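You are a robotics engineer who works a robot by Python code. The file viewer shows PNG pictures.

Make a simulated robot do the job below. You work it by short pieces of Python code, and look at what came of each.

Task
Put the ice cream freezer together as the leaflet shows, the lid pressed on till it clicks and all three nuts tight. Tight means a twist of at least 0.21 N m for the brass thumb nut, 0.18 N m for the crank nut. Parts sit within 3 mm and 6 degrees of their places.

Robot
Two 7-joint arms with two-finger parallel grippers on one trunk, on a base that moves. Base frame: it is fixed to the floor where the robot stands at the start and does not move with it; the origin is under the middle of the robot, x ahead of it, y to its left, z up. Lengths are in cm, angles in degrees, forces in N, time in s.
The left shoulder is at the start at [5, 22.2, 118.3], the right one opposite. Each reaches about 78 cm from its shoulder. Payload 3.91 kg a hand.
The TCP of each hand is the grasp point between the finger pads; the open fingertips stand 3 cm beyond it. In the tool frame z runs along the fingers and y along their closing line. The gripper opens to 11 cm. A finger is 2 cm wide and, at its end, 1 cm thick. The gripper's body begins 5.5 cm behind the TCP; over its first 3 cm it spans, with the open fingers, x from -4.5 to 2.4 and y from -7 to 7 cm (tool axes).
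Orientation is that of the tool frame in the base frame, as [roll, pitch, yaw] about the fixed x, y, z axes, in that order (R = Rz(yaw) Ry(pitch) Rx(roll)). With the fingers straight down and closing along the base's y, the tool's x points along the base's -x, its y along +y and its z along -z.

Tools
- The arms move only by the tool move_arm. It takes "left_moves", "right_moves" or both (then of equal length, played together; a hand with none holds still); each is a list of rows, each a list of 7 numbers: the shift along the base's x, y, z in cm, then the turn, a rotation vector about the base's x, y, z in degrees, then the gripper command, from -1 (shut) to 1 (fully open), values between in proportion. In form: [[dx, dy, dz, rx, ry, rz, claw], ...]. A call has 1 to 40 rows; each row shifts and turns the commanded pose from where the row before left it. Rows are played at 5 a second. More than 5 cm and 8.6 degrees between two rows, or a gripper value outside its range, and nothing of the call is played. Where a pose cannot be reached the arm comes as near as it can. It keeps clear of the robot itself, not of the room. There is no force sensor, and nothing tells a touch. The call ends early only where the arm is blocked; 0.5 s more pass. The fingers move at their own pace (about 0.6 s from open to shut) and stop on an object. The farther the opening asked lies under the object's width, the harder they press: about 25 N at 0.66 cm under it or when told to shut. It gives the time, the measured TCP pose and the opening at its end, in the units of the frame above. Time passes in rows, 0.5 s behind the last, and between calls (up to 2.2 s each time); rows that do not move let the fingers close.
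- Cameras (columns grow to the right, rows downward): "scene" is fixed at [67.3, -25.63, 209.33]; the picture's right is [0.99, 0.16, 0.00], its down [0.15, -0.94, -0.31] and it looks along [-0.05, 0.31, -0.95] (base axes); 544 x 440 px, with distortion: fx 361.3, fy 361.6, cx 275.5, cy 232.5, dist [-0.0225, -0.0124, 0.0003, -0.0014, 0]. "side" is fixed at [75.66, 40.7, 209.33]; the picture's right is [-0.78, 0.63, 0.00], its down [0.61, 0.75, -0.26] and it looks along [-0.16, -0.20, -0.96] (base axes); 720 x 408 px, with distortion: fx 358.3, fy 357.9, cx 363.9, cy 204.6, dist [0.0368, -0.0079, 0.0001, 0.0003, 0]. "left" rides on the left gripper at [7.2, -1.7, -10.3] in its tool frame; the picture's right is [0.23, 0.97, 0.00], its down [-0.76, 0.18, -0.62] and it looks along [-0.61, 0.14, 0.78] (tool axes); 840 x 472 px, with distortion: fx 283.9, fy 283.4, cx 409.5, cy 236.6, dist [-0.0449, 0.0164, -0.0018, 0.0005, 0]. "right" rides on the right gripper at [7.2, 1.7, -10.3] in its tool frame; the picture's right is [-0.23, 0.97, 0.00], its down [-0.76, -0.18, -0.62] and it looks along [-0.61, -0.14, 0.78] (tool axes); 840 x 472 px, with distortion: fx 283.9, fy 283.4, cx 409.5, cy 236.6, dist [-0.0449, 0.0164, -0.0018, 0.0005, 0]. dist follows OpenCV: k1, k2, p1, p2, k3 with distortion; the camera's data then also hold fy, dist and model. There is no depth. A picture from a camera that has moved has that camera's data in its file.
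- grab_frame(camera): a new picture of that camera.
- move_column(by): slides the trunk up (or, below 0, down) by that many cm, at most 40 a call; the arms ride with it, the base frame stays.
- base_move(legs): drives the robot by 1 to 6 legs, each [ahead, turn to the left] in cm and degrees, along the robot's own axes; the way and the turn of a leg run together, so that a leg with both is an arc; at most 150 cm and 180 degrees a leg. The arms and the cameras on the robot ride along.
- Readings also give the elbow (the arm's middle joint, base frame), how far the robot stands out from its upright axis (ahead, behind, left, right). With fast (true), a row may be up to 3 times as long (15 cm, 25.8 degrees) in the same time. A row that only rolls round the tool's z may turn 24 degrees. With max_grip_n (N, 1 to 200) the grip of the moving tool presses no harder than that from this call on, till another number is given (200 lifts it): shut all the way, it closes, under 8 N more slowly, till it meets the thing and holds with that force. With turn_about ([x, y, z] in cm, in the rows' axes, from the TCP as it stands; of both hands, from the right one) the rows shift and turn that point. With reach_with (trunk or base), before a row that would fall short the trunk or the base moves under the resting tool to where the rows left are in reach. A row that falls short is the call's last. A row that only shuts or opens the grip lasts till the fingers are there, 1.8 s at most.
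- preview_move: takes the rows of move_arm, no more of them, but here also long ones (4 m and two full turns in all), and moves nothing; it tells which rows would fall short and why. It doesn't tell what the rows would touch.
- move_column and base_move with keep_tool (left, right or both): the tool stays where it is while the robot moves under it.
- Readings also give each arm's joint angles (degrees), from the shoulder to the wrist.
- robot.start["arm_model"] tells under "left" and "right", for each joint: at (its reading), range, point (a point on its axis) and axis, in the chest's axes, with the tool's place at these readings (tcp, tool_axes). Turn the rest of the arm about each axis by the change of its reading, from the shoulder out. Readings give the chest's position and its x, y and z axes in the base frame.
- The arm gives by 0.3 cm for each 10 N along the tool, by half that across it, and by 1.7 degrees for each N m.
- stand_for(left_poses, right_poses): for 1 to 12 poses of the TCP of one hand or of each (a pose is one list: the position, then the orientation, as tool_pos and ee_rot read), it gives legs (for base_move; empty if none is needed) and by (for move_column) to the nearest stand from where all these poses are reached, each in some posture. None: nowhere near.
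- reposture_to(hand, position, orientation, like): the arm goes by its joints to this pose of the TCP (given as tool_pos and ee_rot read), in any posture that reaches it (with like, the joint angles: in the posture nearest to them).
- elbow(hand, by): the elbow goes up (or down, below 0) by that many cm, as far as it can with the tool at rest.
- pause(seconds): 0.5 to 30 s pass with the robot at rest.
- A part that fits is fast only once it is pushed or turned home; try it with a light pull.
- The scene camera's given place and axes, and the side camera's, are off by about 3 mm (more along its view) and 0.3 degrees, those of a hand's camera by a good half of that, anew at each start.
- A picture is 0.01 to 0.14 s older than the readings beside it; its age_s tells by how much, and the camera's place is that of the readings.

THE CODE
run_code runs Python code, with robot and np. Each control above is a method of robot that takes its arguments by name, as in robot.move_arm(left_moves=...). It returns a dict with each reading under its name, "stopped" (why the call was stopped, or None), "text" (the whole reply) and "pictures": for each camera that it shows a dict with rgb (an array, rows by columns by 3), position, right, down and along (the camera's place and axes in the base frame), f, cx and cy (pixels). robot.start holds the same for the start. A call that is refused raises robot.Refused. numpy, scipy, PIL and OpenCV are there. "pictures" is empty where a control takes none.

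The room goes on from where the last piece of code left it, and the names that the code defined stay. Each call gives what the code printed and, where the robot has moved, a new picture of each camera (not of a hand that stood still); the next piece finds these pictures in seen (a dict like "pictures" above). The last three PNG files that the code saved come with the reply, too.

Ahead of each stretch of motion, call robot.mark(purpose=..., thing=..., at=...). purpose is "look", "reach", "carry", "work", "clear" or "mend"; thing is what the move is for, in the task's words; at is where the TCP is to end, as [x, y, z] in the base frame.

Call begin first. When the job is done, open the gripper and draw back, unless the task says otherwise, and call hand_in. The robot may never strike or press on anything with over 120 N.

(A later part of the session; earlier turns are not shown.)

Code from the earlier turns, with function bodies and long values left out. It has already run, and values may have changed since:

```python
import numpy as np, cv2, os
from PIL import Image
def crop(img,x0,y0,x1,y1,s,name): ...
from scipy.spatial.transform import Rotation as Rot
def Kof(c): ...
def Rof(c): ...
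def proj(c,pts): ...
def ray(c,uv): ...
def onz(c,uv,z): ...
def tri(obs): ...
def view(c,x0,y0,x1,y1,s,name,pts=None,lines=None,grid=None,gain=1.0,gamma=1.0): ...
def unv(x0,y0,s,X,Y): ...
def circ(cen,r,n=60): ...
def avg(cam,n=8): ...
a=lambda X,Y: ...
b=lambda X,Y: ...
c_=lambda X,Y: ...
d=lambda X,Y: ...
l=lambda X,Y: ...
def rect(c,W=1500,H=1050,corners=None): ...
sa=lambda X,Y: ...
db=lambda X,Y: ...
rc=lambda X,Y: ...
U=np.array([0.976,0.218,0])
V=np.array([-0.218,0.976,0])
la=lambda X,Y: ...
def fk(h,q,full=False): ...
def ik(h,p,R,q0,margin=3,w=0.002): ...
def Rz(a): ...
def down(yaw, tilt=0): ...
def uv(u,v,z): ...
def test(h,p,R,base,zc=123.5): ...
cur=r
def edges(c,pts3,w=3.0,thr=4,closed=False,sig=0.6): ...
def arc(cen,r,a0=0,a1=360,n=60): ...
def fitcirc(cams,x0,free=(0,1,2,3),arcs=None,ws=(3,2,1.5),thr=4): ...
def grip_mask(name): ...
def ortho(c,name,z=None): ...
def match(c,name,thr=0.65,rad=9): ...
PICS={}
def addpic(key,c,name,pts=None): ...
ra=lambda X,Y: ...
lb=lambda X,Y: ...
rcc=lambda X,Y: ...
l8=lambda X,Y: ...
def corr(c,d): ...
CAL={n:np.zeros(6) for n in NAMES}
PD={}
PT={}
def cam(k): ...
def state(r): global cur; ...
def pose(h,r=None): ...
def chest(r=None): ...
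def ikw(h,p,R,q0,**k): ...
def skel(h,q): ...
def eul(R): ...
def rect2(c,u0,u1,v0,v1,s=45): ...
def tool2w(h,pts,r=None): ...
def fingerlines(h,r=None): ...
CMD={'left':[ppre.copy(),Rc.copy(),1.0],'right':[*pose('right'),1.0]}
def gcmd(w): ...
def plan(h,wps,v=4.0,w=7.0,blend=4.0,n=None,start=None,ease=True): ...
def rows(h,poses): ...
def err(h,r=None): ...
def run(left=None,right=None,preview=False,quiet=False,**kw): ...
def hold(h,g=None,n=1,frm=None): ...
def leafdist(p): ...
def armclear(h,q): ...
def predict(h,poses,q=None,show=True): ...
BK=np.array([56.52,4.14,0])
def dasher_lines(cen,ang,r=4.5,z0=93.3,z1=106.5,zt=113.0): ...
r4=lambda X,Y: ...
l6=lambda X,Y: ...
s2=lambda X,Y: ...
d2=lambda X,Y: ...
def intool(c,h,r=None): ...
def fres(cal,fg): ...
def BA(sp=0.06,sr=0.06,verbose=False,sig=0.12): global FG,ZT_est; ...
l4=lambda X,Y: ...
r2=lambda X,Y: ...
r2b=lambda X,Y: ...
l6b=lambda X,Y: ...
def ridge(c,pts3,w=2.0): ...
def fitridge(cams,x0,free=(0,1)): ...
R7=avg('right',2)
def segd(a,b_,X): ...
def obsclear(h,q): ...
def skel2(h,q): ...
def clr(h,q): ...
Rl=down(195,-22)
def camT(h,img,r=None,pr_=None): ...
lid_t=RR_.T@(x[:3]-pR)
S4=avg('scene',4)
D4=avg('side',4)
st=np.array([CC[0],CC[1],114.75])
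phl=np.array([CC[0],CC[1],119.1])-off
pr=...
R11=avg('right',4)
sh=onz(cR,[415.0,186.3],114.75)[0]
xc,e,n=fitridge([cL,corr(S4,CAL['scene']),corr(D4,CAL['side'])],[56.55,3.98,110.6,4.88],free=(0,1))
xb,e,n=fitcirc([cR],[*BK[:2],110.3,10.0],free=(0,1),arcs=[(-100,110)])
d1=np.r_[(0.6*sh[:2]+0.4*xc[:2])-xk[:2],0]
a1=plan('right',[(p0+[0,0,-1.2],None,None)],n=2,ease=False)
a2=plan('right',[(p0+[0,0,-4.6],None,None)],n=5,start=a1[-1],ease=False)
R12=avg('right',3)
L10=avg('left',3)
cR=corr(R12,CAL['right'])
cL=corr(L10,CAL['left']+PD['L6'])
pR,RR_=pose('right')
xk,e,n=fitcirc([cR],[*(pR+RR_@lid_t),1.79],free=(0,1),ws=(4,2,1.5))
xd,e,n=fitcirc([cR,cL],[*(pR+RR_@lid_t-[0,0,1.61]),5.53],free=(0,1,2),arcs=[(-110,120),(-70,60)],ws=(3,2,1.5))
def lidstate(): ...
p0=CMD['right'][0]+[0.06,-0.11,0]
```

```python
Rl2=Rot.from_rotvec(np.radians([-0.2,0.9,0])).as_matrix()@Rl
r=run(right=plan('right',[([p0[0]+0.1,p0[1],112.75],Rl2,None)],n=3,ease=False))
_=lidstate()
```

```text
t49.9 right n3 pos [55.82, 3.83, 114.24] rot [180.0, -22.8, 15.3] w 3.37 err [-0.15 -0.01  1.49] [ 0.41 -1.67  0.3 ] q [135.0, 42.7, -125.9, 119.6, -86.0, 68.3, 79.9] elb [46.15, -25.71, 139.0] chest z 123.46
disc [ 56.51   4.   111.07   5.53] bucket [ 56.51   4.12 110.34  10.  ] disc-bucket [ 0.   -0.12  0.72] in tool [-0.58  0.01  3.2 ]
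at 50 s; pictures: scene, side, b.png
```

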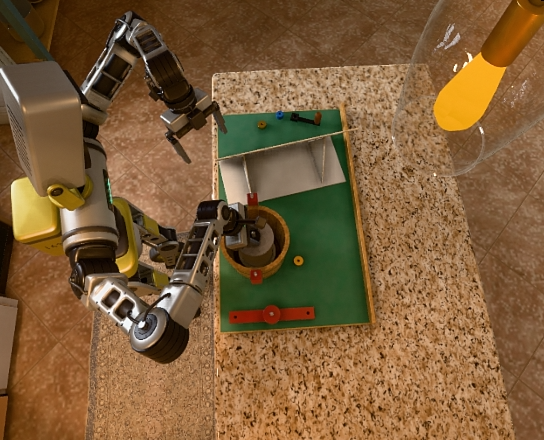

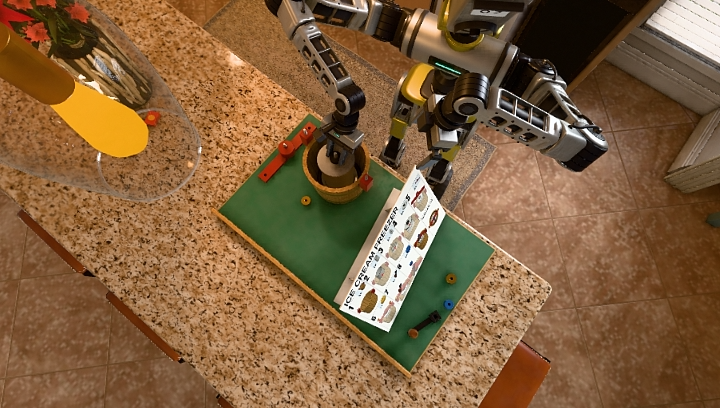

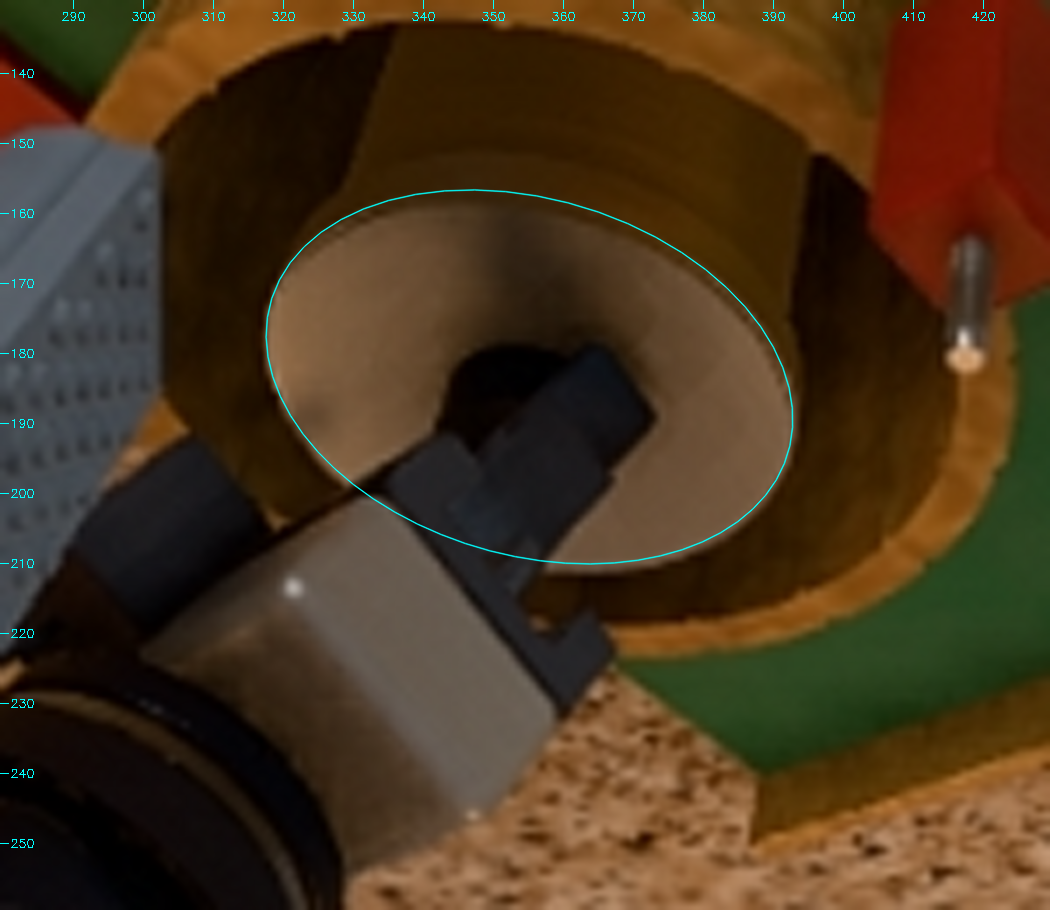

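```python
Ra=_[0]
r=run(right=plan('right',[([55.85,p0[1],114.3],Rl,None),([55.85,p0[1],114.9],Rl,None)],n=4,blend=0,ease=False))
Rb,Lb=lidstate()
Image.fromarray(np.hstack([view(Ra,370,150,460,240,7,None,grid=10,gamma=0.6),view(Rb,370,150,460,240,7,None,grid=10,gamma=0.6)])).save('a.png')
```

```text
t51.2 right n4 pos [55.93, 3.83, 114.79] rot [180.0, -21.8, 14.7] w 3.37 err [ 0.08 -0.01 -0.11] [-0.05  0.19 -0.3 ] q [135.5, 42.7, -125.1, 119.0, -84.0, 69.5, 79.2] elb [45.76, -25.54, 138.63] chest z 123.35
disc [ 56.57   3.98 111.61   5.53] bucket [ 56.6    4.07 110.45  10.  ] disc-bucket [-0.03 -0.09  1.15] in tool [-0.57  0.01  3.2 ]
at 51 s; pictures: scene, right, side, b.png, a.png
```

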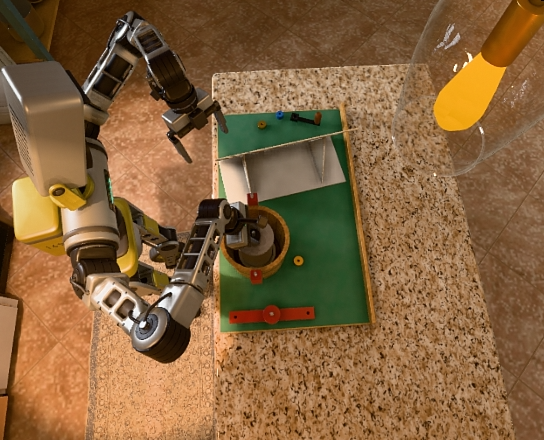

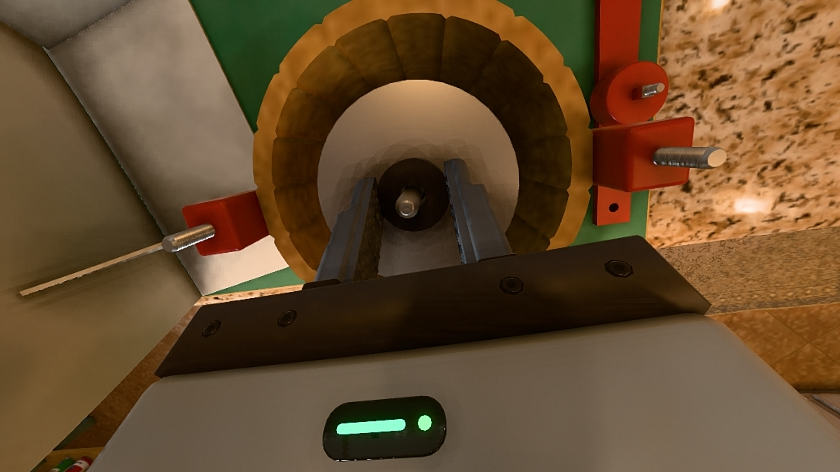

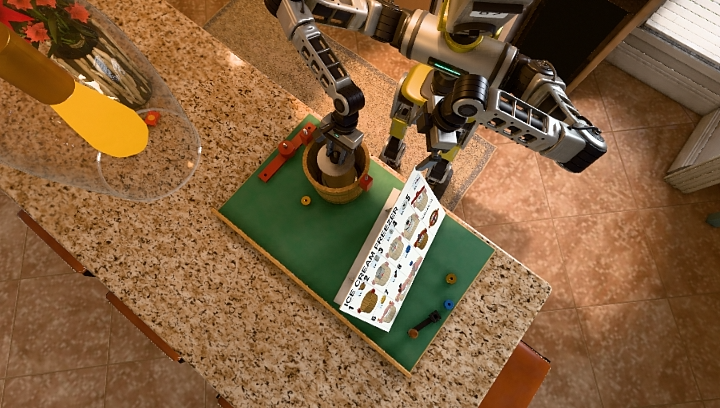

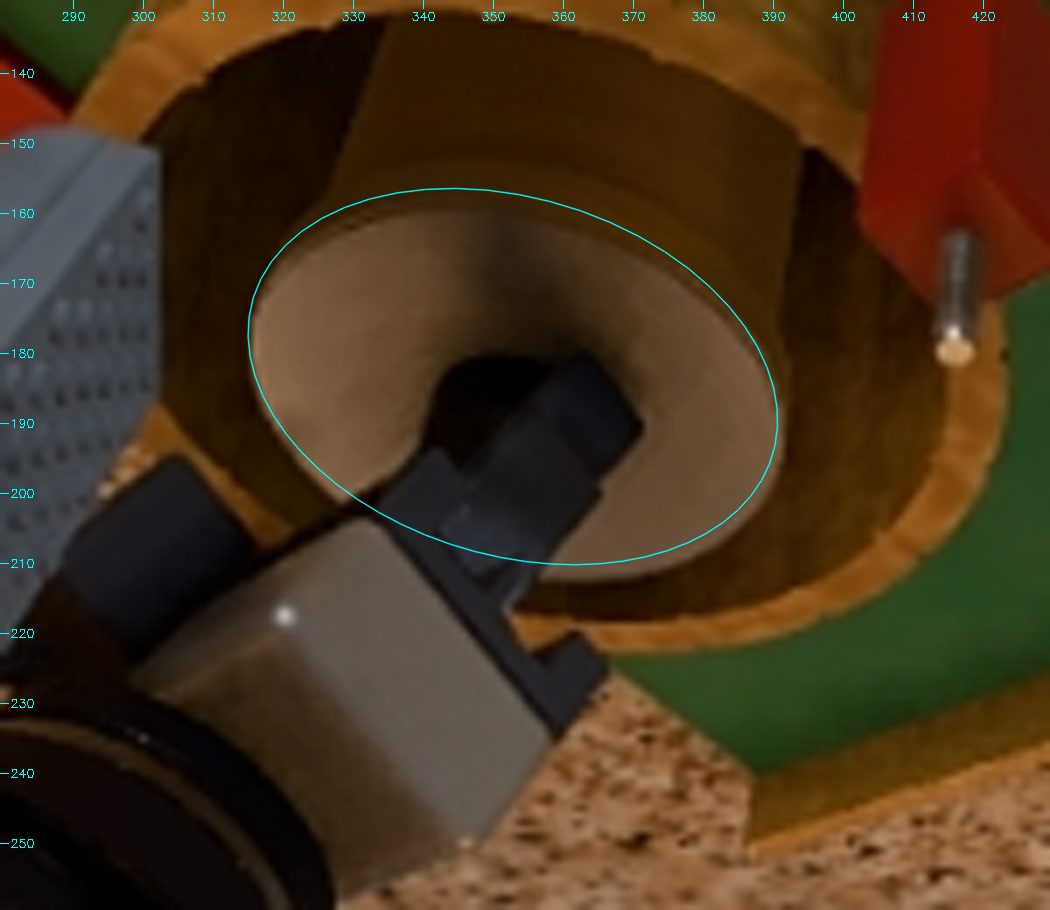

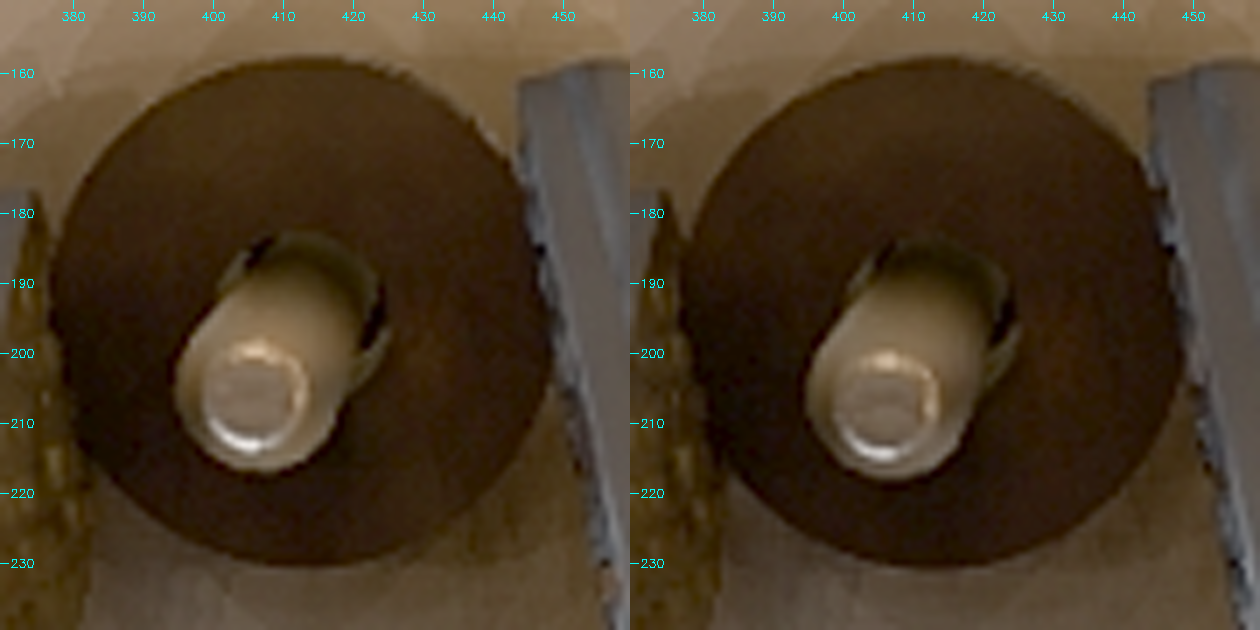

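```python
cT=camT('right',Rb);print('shaft tip',onz(cT,[406,207.5],111.61+3.7),'lid',[56.57,3.98],'bucket',[56.6,4.07])
p1=CMD['right'][0]+[0.03,0.08,0];p1[2]=114.0
r=run(right=plan('right',[(p1,Rl,None)],n=3,ease=False))
Rb,Lb=lidstate()
```

```text
shaft tip [[ 56.39   4.09 115.31]] lid [56.57, 3.98] bucket [56.6, 4.07]
t51.9 right n3 pos [55.82, 3.99, 114.24] rot [-179.9, -22.0, 14.8] w 3.37 err [-0.06  0.07  0.24] [ 0.09  0.02 -0.16] q [134.8, 42.6, -125.3, 119.2, -85.1, 69.0, 79.9] elb [46.05, -25.79, 138.79] chest z 123.39
disc [ 56.47   4.16 111.06   5.53] bucket [ 56.49   4.18 110.32  10.  ] disc-bucket [-0.02 -0.02  0.73] in tool [-0.57  0.01  3.2 ]
at 52 s; pictures: scene, right, side, b.png
```

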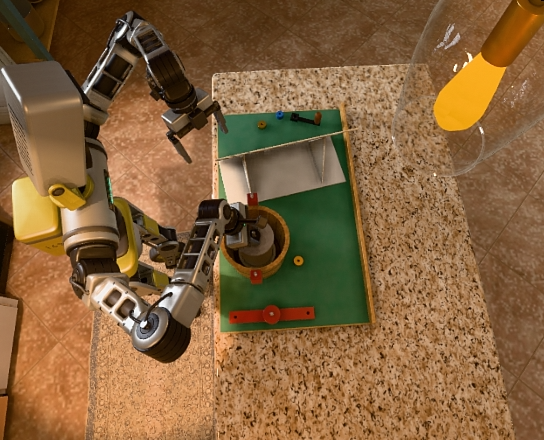

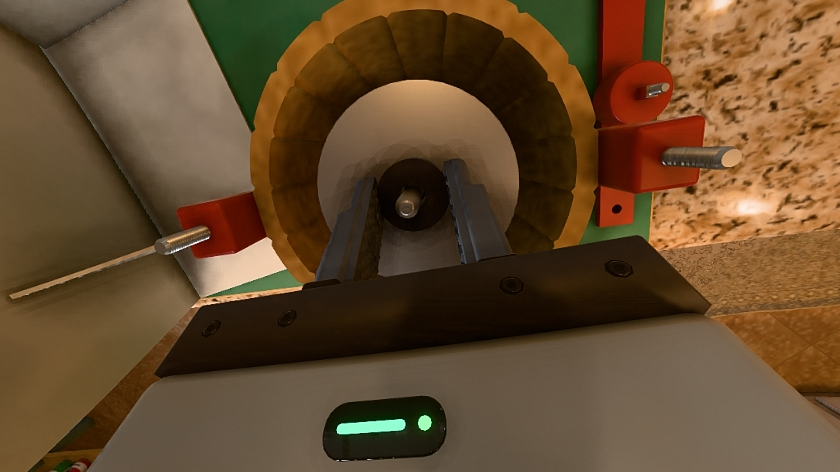

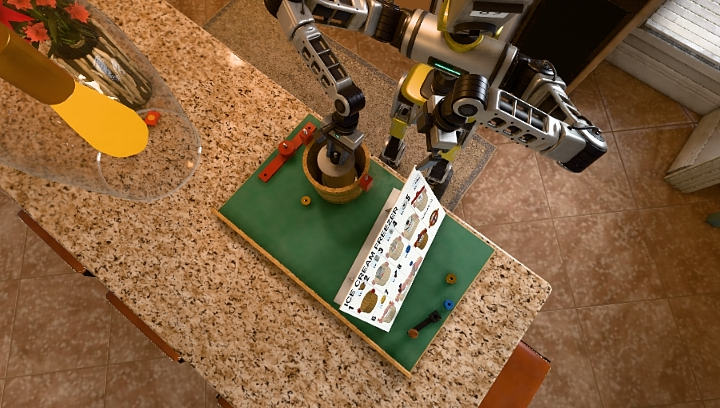

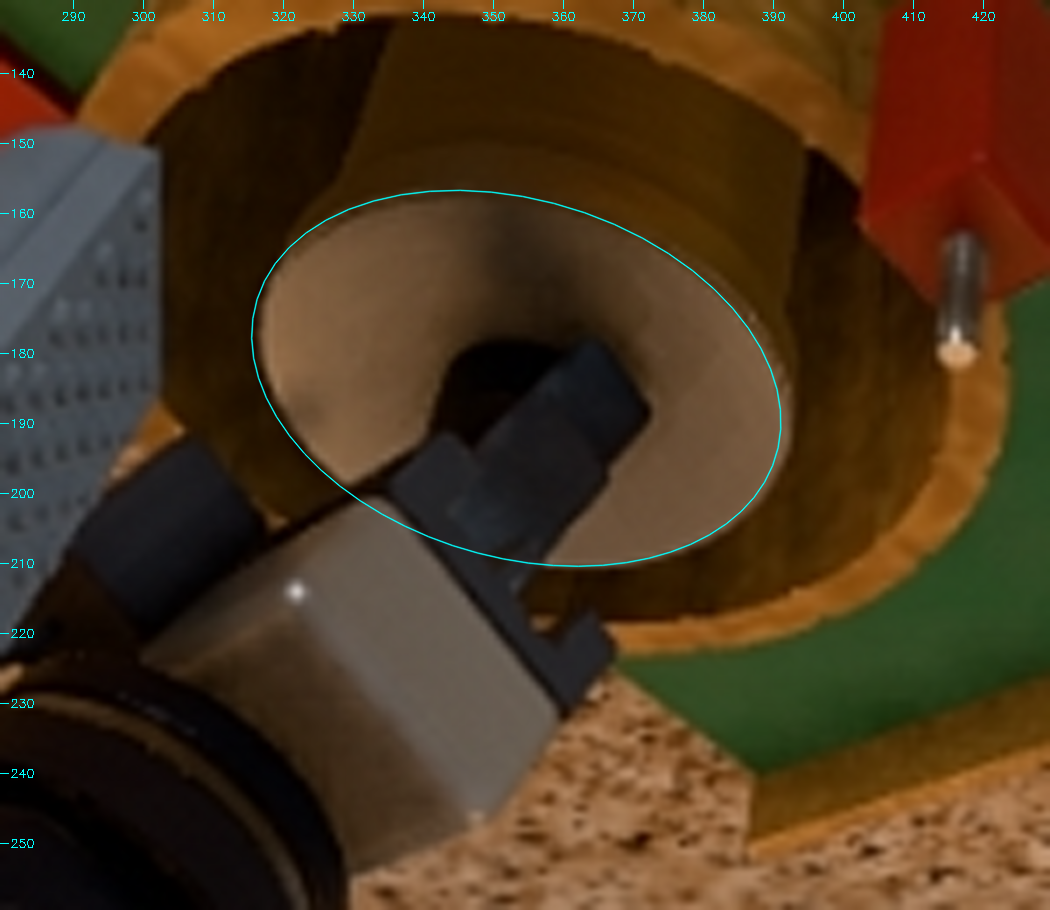

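```python
R13=Rb
addpic('R7',R7,'right');addpic('R12',R12,'right');addpic('R13',R13,'right')
Image.fromarray(np.hstack([view(R7,95,110,235,325,4.5,None,grid=10),view(R7,575,60,715,275,4.5,None,grid=10)])).save('a.png')
Image.fromarray(np.hstack([view(R12,175,170,295,280,5.5,None,grid=10),view(R12,575,100,715,210,5.5,None,grid=10)])).save('b.png')
Image.fromarray(np.hstack([view(R11,545,0,645,225,5,None,grid=10),view(R7,0,0,130,225,5,None,grid=10)])).save('c.png')
```

```text
R7 2
R12 8
R13 4
at 52 s; pictures: a.png, b.png, c.png
```

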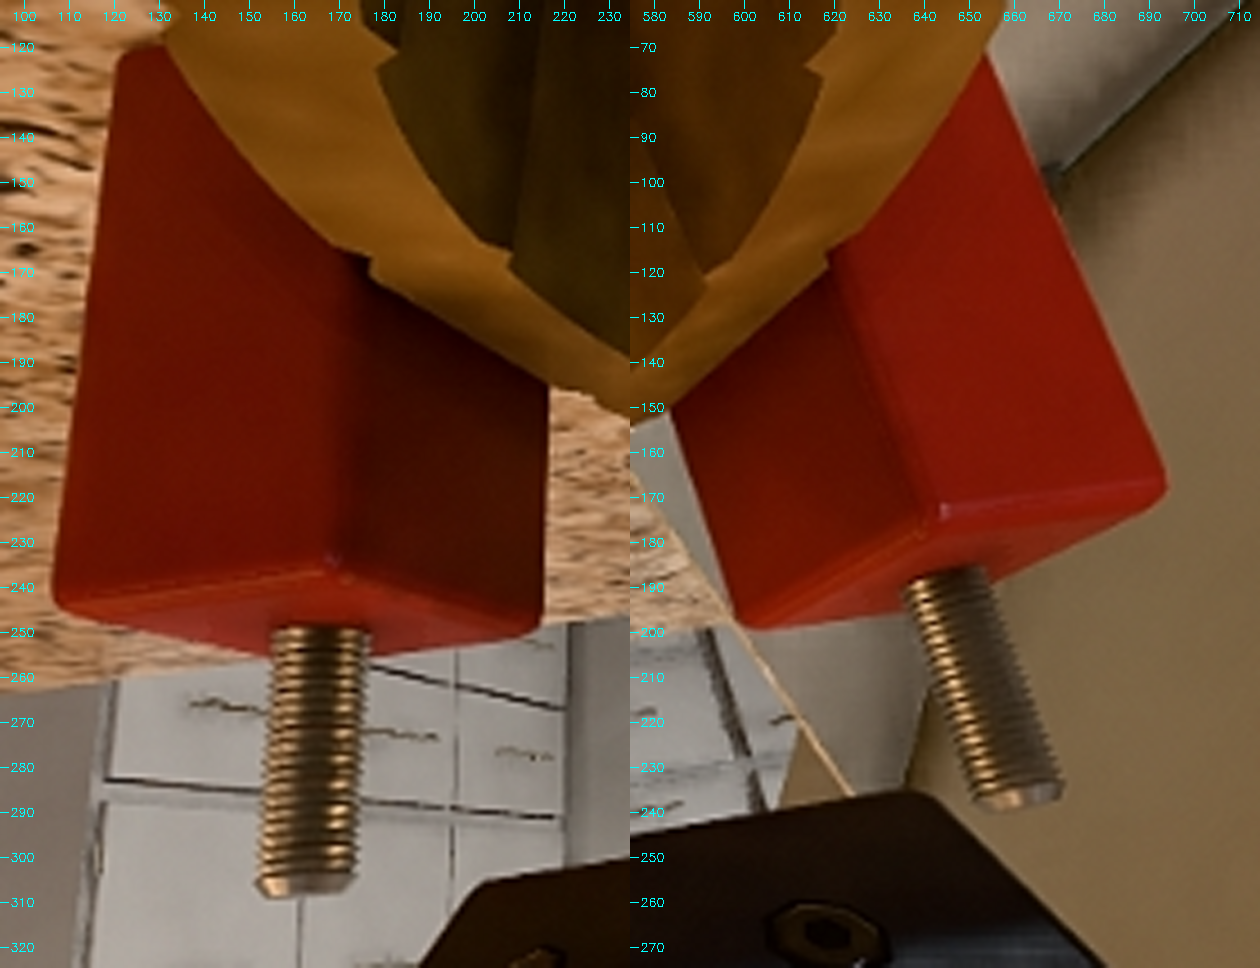

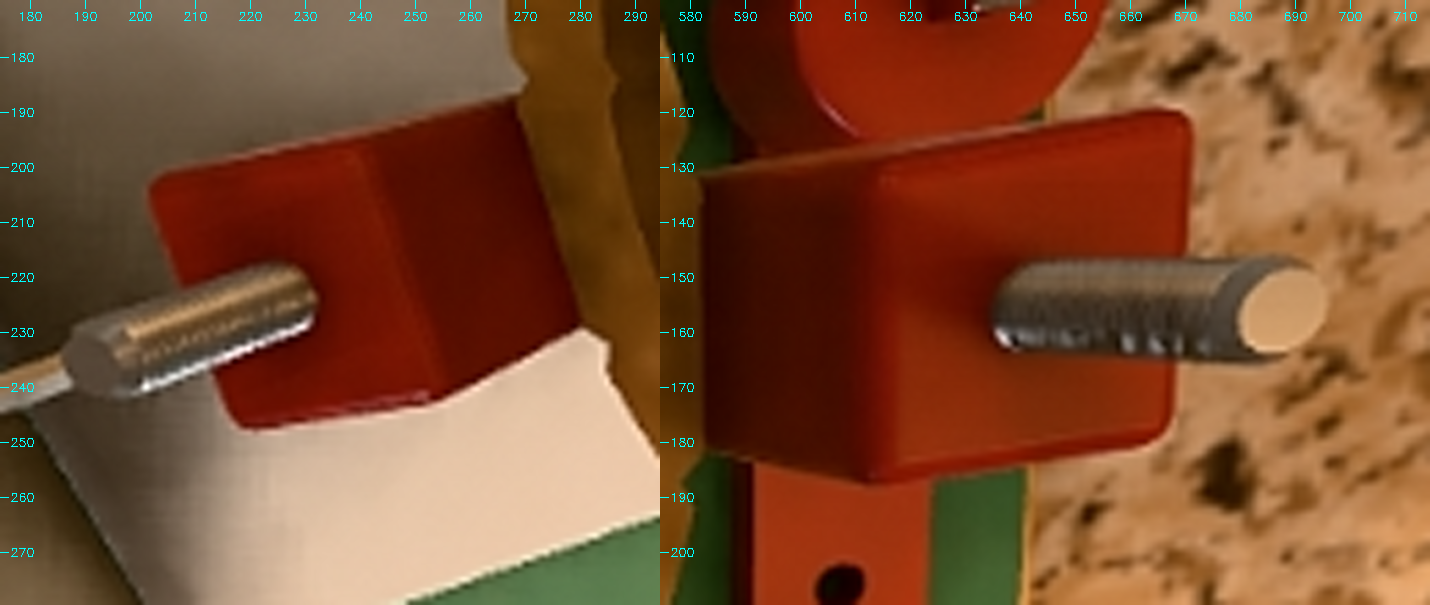

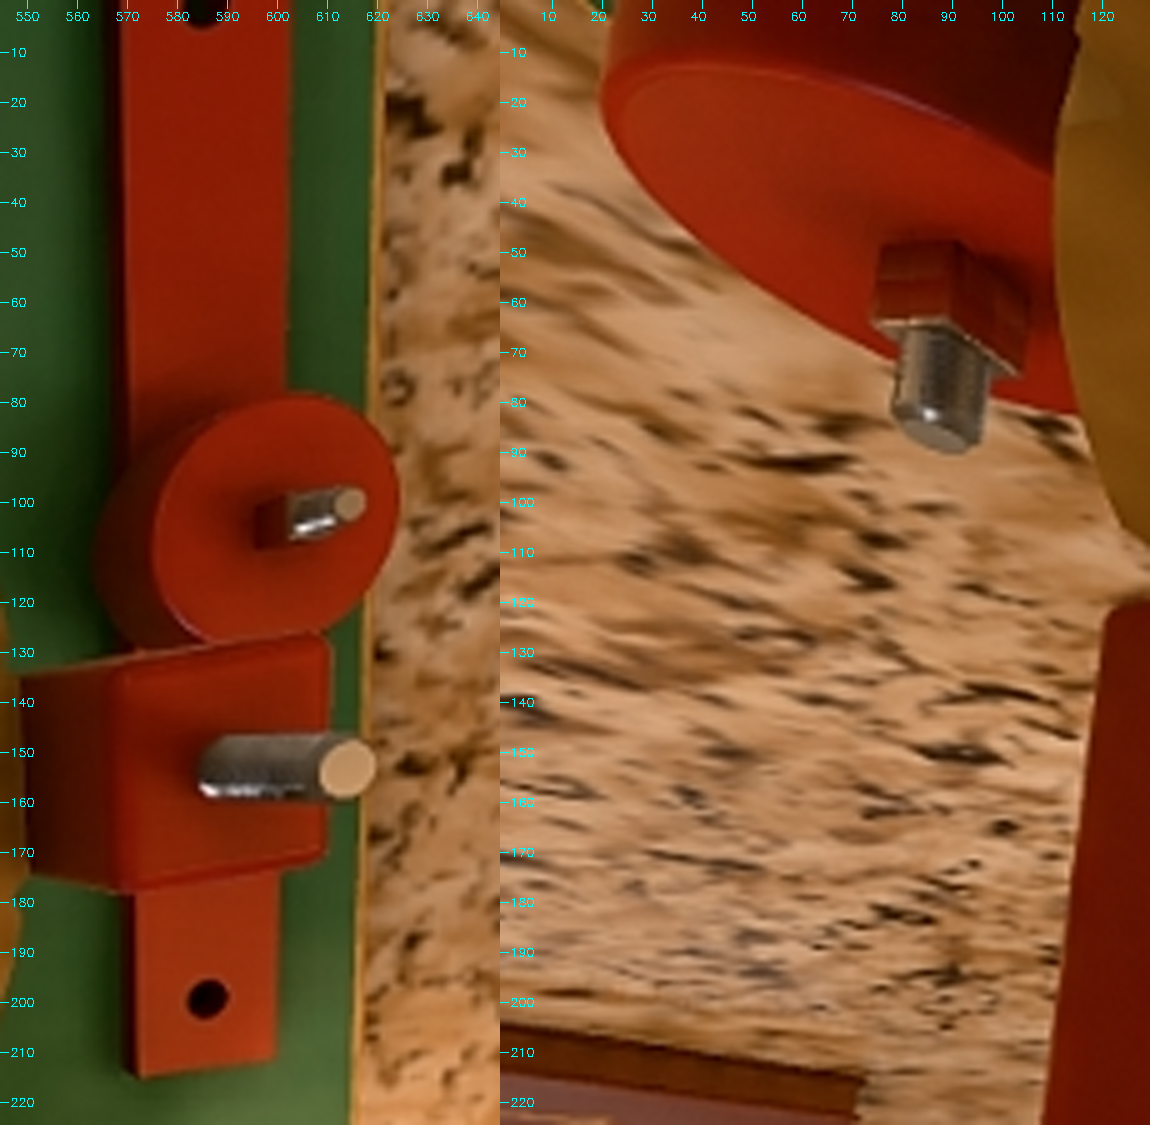

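```python
PICS['R7']['obs'].update({'studR top':unv(95,110,4.5,305,893),'studL top':unv(575,60,4.5,1021-630,802),'frameStudTop':unv(0,0,5,938-500,436),'studR foot':unv(95,110,4.5,322,630),'studL foot':unv(575,60,4.5,944-630,577)})
PICS['R12']['obs'].update({'studL top':unv(175,170,5.5,87,361),'studR top':unv(575,100,5.5,1283-660,310),'frameHoleNear':unv(575,100,5.5,840-660,584),'studR foot':unv(575,100,5.5,1036-660,307),'studL foot':unv(175,170,5.5,281,296)})
PICS['R11']['obs'].update({'studR top':unv(545,0,5,348,767),'frameStudTop':unv(545,0,5,349,502),'frameHoleNear':unv(545,0,5,207,999)})
for k in('S','D'):
    for p in ('studL top','studR top','frameStudTop','leaf top near'): PICS[k]['obs'].pop(p,None)
BA(sp=0.08,verbose=True)
cs=[cam('R11'),cam('R7'),cam('R2'),cam('R1')]
HB,e,n=fitcirc(cs,[64.5,-15.05,97.2,2.6],arcs=[(-110,-10),(-90,0),(-60,60),(-120,-20)],ws=(3,2,1));print('hub',HB,e,n)
c=cam('R11');view(c,545,60,645,150,9,'a.png',lines=[proj(c,arc(HB[:3],HB[3])),proj(c,arc([*HB[:2],94.2],HB[3]))],grid=10)
c=cam('R7');view(c,0,0,130,110,8,'b.png',lines=[proj(c,arc(HB[:3],HB[3]))],grid=10)
```

```text
ZT 92.08001585106383 cost 384.2361278127407 1553 FG [0.95 0.08 2.83] [-0.1 -0.3 -0.7  0.1  0.2 -0.1 -0.1 -0.5  0.1 -0.2  0.3  0.5 -0.6 -0.  -0.1 -0.1 -0.1 -0.4 -0.6  0.2  0.3  0.4]
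scene [ 0.33 -0.09  0.64  0.09 -0.03  0.09]
side [ 0.21  0.14 -0.13 -0.11  0.03 -0.02]
left [ 0.03  0.01 -0.05  0.06 -0.15 -0.03]
right [-0.14  0.25  0.03 -0.18 -0.07 -0.04]
S [ 0. -0.  0.  0. -0.  0.] 272 med 0.03 []
D [ 0.  0. -0. -0.  0. -0.] 233 med 0.03 []
L0 [ 0.04 -0.01  0.01  0.03  0.02 -0.03] 34 med 0.04 []
R0 [ 0.06  0.03  0.05 -0.02 -0.02  0.02] 8 med 0.08 []
L1 [ 0.12  0.01 -0.07  0.    0.02  0.01] 40 med 0.04 []
R1 [ 0.05  0.03 -0.01  0.07 -0.03 -0.02] 54 med 0.04 [('frameStudTop', 1.8)]
L2 [-0.02 -0.08 -0.05 -0.    0.03 -0.04] 30 med 0.05 []
L4 [ 0.08  0.09  0.08 -0.02 -0.02 -0.03] 56 med 0.04 [('studR top', 2.3)]
R2 [ 0.04  0.05 -0.03 -0.08  0.03  0.05] 100 med 0.04 []
L6 [ 0.08 -0.11  0.03  0.02 -0.02  0.05] 87 med 0.05 []
R3 [-0.04  0.03 -0.03 -0.03 -0.06 -0.03] 50 med 0.04 []
R8 [ 0.05  0.01  0.    0.02 -0.06  0.01] 45 med 0.03 []
R11 [ 0.    0.04  0.02 -0.01  0.02  0.02] 22 med 0.05 []
R7 [-0.01  0.09  0.08 -0.06  0.11 -0.05] 7 med 0.07 []
R12 [ 0.14  0.    0.06  0.04  0.04 -0.02] 13 med 0.12 [('studL top', 1.8)]
R13 [ 0.13  0.05 -0.    0.01  0.02  0.03] 4 med 0.08 []
frameHoleNear [ 53.5  -17.36  94.24]
frameHoleFar [ 75.56 -12.6   94.28]
nut1 [70.26  3.39 94.59]
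lid hole [82.64  2.29 96.07]
dasher top [ 76.39  15.56 113.07]
nut2 [49.76 52.49 94.73]
blue [55.63 57.74 95.1 ]
crank hole [61.23 57.79 94.49]
leaf top far [ 81.27  38.63 119.22]
easel [44.34 18.15 93.51]
leafBR [36.77 35.73 93.95]
leaf top near [ 42.66  21.96 119.82]
studL top [ 54.07  15.19 115.84]
frameStudTop [ 64.57 -14.97  99.96]
studR top [ 59.06  -6.9  115.88]
studR foot [ 59.03  -6.89 113.31]
studL foot [ 54.07  15.24 113.3 ]
hub [ 64.51 -14.98  97.18   2.68] 0.12814102635881697 205
at 52 s; pictures: a.png, b.png
```

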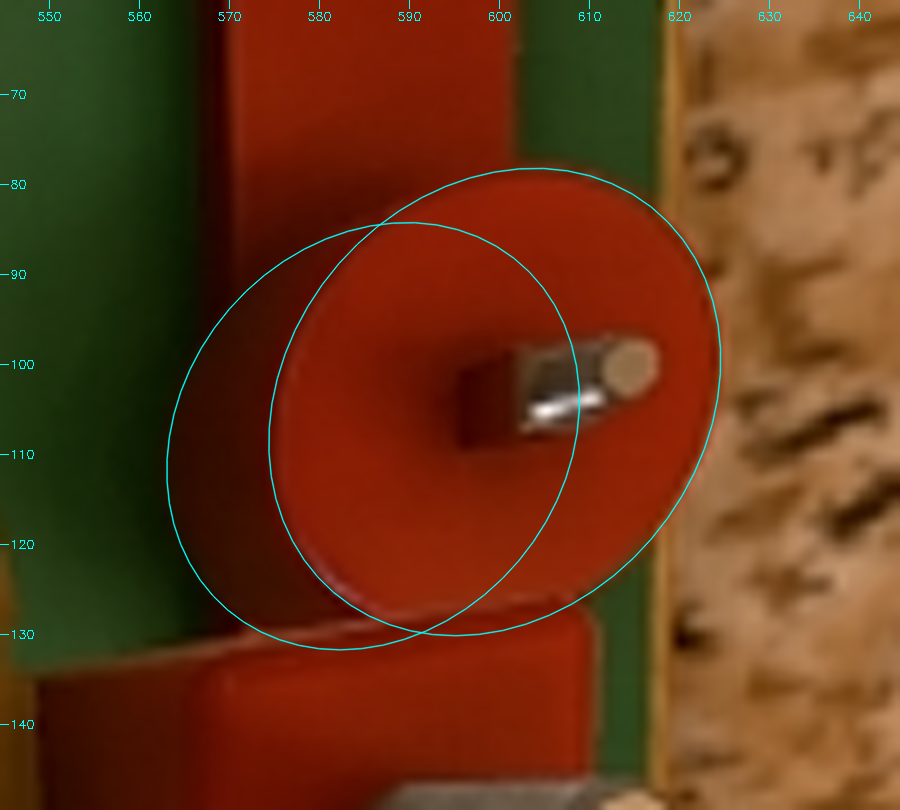

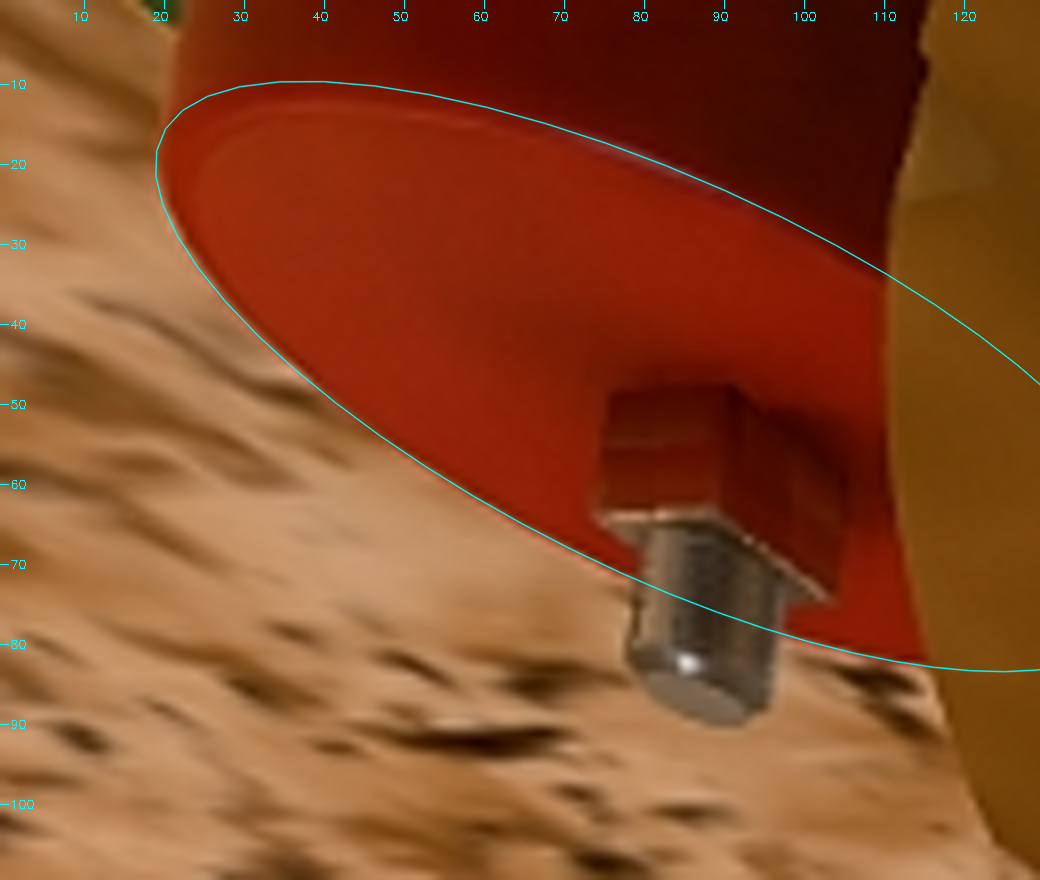

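```python
STL=np.array([54.07,15.21,115.86]);STR=np.array([59.05,-6.90,115.86]);BK=np.array([56.56,4.15,0])
OBS=np.array([STR,STR-[0,0,1.3],STL,[56.56,4.15,114.8]]+list(arc([56.56,4.15,110.3],10,0,345,24))+[STR+du*U+dv*V+[0,0,dz] for du in(-1.5,1.5) for dv in(-1.5,1.5) for dz in(-2.55,-5.5,-8.5)])
FC=np.array([64.52,-14.98,0]);Rf=down(102.2,0);pgf=FC+[0,0,97.65]
p0=CMD['right'][0]+[0,0,0.25]
st_=[p0,Rl,gcmd(5.2)]
pr=plan('right',[(p0+[0,0,7],Rl,gcmd(5.5)),([60,-5,124],down(160,-12),gcmd(6.5)),([64.8,-16,120],down(112,-2),gcmd(7)),(pgf+[0.2,-0.7,14],Rf,gcmd(7)),(pgf+[0,0,6],Rf,gcmd(7))],v=4.2,w=7.5,blend=3,start=st_)
q=np.array(cur['right_joint angles'])
for p,R,g in pr+[(pgf,Rf,0)]:
    q,e=ikw('right',p,R,q);print(p.round(1),q.round(),round(e,2),clr('right',q))
run(right=[tuple(st_)]+pr,preview=True)
```

```text
[ 55.9   3.9 116.3] [ 137.   43. -124.  118.  -82.   71.   78.] 0.0 {'up': 31.2, 'fore': 20.7, 'hand': 0.1, 'cam': 14.1}
[ 56.    3.7 120.1] [ 140.   43. -121.  115.  -77.   76.   74.] 0.0 {'up': 31.6, 'fore': 24.3, 'hand': 2.6, 'cam': 17.8}
[ 56.6   2.4 121.7] [ 142.   44. -121.  112.  -74.   79.   75.] 0.0 {'up': 31.7, 'fore': 25.7, 'hand': 4.5, 'cam': 19.6}
[ 57.4   0.6 122.3] [ 143.   45. -123.  110.  -72.   82.   78.] 0.0 {'up': 31.8, 'fore': 26.2, 'hand': 6.1, 'cam': 19.4}
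[ 58.3  -1.3 122.8] [ 144.   46. -124.  107.  -70.   86.   81.] 0.0 {'up': 31.9, 'fore': 26.4, 'hand': 6.9, 'cam': 19.4}
[ 59.1  -3.1 123.4] [ 145.   47. -125.  104.  -69.   89.   83.] 0.0 {'up': 31.9, 'fore': 26.6, 'hand': 6.0, 'cam': 19.7}
[ 60.   -4.9 123.8] [ 145.   48. -127.  101.  -68.   91.   86.] 0.0 {'up': 32.0, 'fore': 26.7, 'hand': 5.5, 'cam': 20.2}
[ 60.7  -6.6 123.4] [ 145.   50. -129.   99.  -67.   92.   90.] 0.0 {'up': 32.0, 'fore': 26.2, 'hand': 5.1, 'cam': 20.1}
[ 61.4  -8.3 122.8] [ 146.   52. -130.   98.  -67.   93.   94.] 0.0 {'up': 32.0, 'fore': 25.7, 'hand': 5.1, 'cam': 20.1}
[ 62.2 -10.  122.2] [ 146.   53. -132.   96.  -67.   94.   98.] 0.0 {'up': 32.0, 'fore': 25.2, 'hand': 5.8, 'cam': 20.3}
[ 62.9 -11.7 121.6] [ 146.   55. -134.   94.  -67.   94.  102.] 0.0 {'up': 32.0, 'fore': 25.0, 'hand': 6.9, 'cam': 20.8}
[ 63.6 -13.3 121. ] [ 146.   57. -135.   92.  -67.   94.  106.] 0.0 {'up': 32.1, 'fore': 24.9, 'hand': 7.8, 'cam': 21.4}
[ 64.4 -15.  120.3] [ 145.   58. -136.   90.  -67.   95.  110.] 0.0 {'up': 32.1, 'fore': 25.0, 'hand': 8.9, 'cam': 22.2}
[ 64.8 -15.9 118.1] [ 144.   60. -138.   90.  -68.   93.  114.] 0.0 {'up': 32.0, 'fore': 23.6, 'hand': 9.0, 'cam': 21.5}
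[ 64.7 -15.8 114.1] [ 141.   62. -140.   93.  -70.   87.  120.] 0.0 {'up': 32.0, 'fore': 20.1, 'hand': 8.7, 'cam': 19.2}
[ 64.7 -15.5 109.9] [ 137.   63. -142.   95.  -72.   81.  124.] 0.0 {'up': 31.9, 'fore': 16.6, 'hand': 8.4, 'cam': 16.8}
[ 64.6 -15.2 105.7] [ 132.   63. -143.   96.  -74.   75.  125.] 0.0 {'up': 31.6, 'fore': 13.3, 'hand': 8.0, 'cam': 15.2}
[ 64.5 -15.  103.6] [ 129.   63. -144.   97.  -75.   71.  126.] 0.0 {'up': 31.4, 'fore': 11.9, 'hand': 7.8, 'cam': 14.8}
[ 64.5 -15.   97.6] [ 120.   61. -144.   95.  -77.   62.  127.] 0.0 {'up': 30.5, 'fore': 8.5, 'hand': 7.8, 'cam': 14.8}
preview 19 rows: every row is in reach
at 52 s; pictures: scene, side
```

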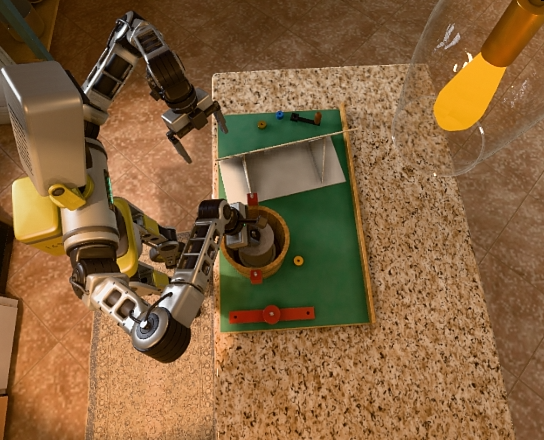

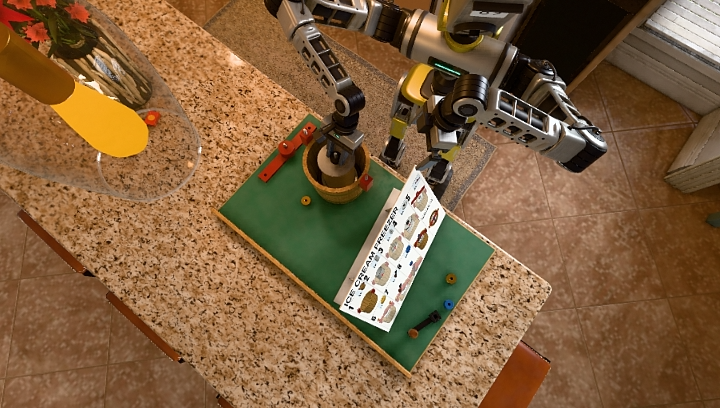

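```python
robot.mark(purpose='clear',thing='lid',at=(p0+[0,0,7]).tolist())
run(right=[(p0,Rl,-1),(p0,Rl,gcmd(5.2))],quiet=True);print(cur['right_grip_width'])
robot.mark(purpose='reach',thing='frame',at=pgf.tolist())
r=run(right=pr);print(clr('right',cur['right_joint angles']))
R14=avg('right',4);cT=camT('right',R14);print(intool(R14,'right')['position'])
x,e,n=fitcirc([cT],[*FC[:2],97.22,2.62],free=(0,1),arcs=[(30,175)],ws=(4,2,1.5));print(x,e,n)
holes=[PT['frameHoleNear'],PT['frameHoleFar']]
view(cT,200,20,640,280,3,'a.png',lines=[proj(cT,arc([*FC[:2],97.22],2.62))]+[proj(cT,arc(h_,0.5)) for h_ in holes]+[proj(cT,x) for x in fingerlines('right')],grid=20)
```

```text
5.21
t56.6 right n18 pos [64.32, -14.94, 103.59] rot [179.8, 0.1, -77.7] w 6.99 err [-0.2   0.04 -0.06] [0.06 0.22 0.1 ] q [115.9, 68.2, -124.0, 96.5, -81.5, 79.6, 127.4] elb [44.53, -35.39, 127.9] chest z 123.17
{'up': 31.0, 'fore': 11.8, 'hand': 7.8, 'cam': 14.7}
[  7.13   1.61 -10.26]
[ 64.4  -14.88  97.22   2.62] 0.1625919622969691 60
at 57 s; pictures: scene, right, side, a.png
```

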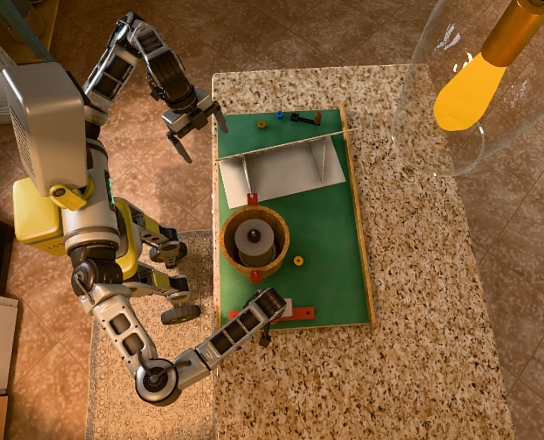

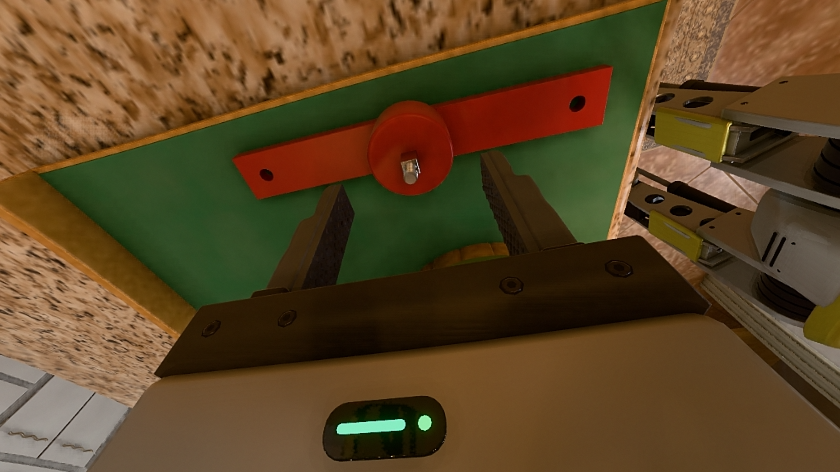

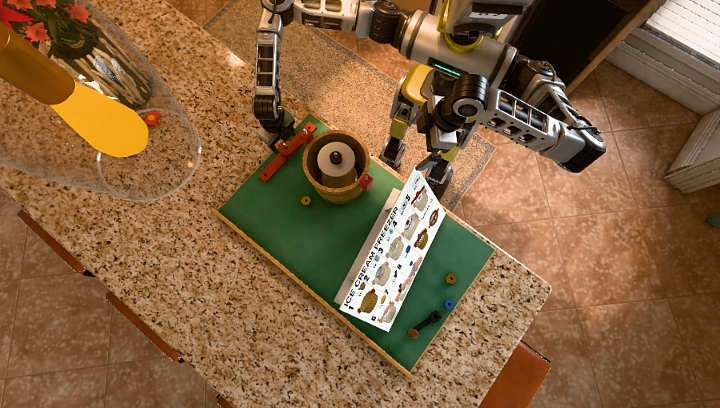

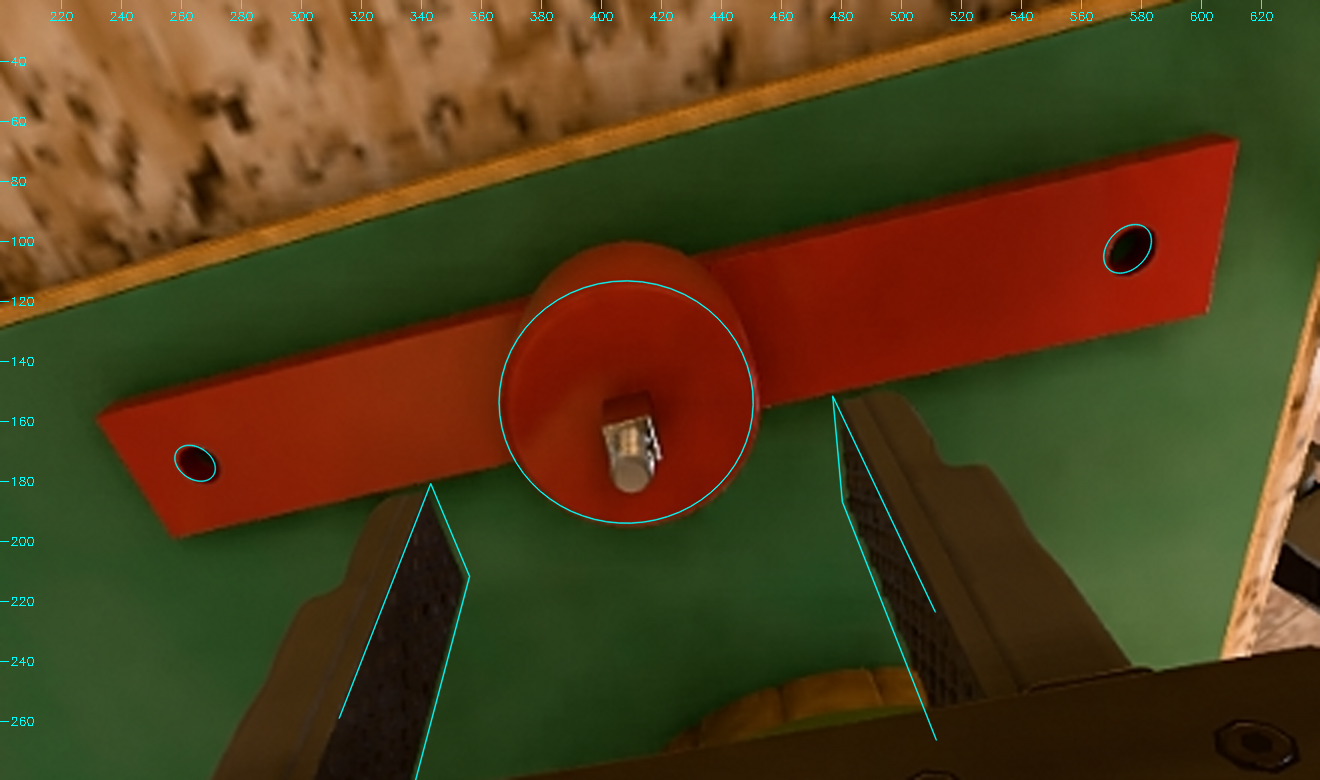

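```python
pR,RR_=pose('right');dxy=(x[:3]-pR)[:2]*0.7
pg4=np.r_[CMD['right'][0][:2]+dxy,97.7]
ps=plan('right',[(pg4,Rf,gcmd(6.4))],v=2.0)
r=run(right=ps+hold('right',-1,frm=ps[-1]))
R15=avg('right',4);cT=camT('right',R15);pR,RR_=pose('right')
H_=[]
for h_ in holes:
    x,e,n=fitcirc([cT],[*h_[:2],94.25,0.5],free=(0,1,3),ws=(5,3,2));print(x,e,n);H_.append(x[:3])
print(np.linalg.norm(H_[0]-H_[1]),[RR_.T@(h_-pR) for h_ in H_])
view(cT,150,40,700,280,2.5,'a.png',lines=[proj(cT,arc(h_,0.5)) for h_ in H_],grid=20)
```

```text
t58.7 right n5 pos [64.5, -15.03, 97.66] rot [-180.0, 0.0, -77.8] w 5.37 err [-0.07 -0.09 -0.04] [ 0. -0.  0.] q [107.8, 66.8, -125.3, 95.0, -84.4, 70.6, 127.8] elb [45.62, -34.4, 126.09] chest z 123.17
[ 53.41 -17.39  94.25   0.51] 0.0634818837867367 60
[ 75.54 -12.64  94.25   0.5 ] 0.12001092429418142 60
22.63731525073431 [array([-0.04, 11.34,  3.41]), array([ -0.01, -11.3 ,   3.41])]
at 59 s; pictures: scene, right, side, a.png
```

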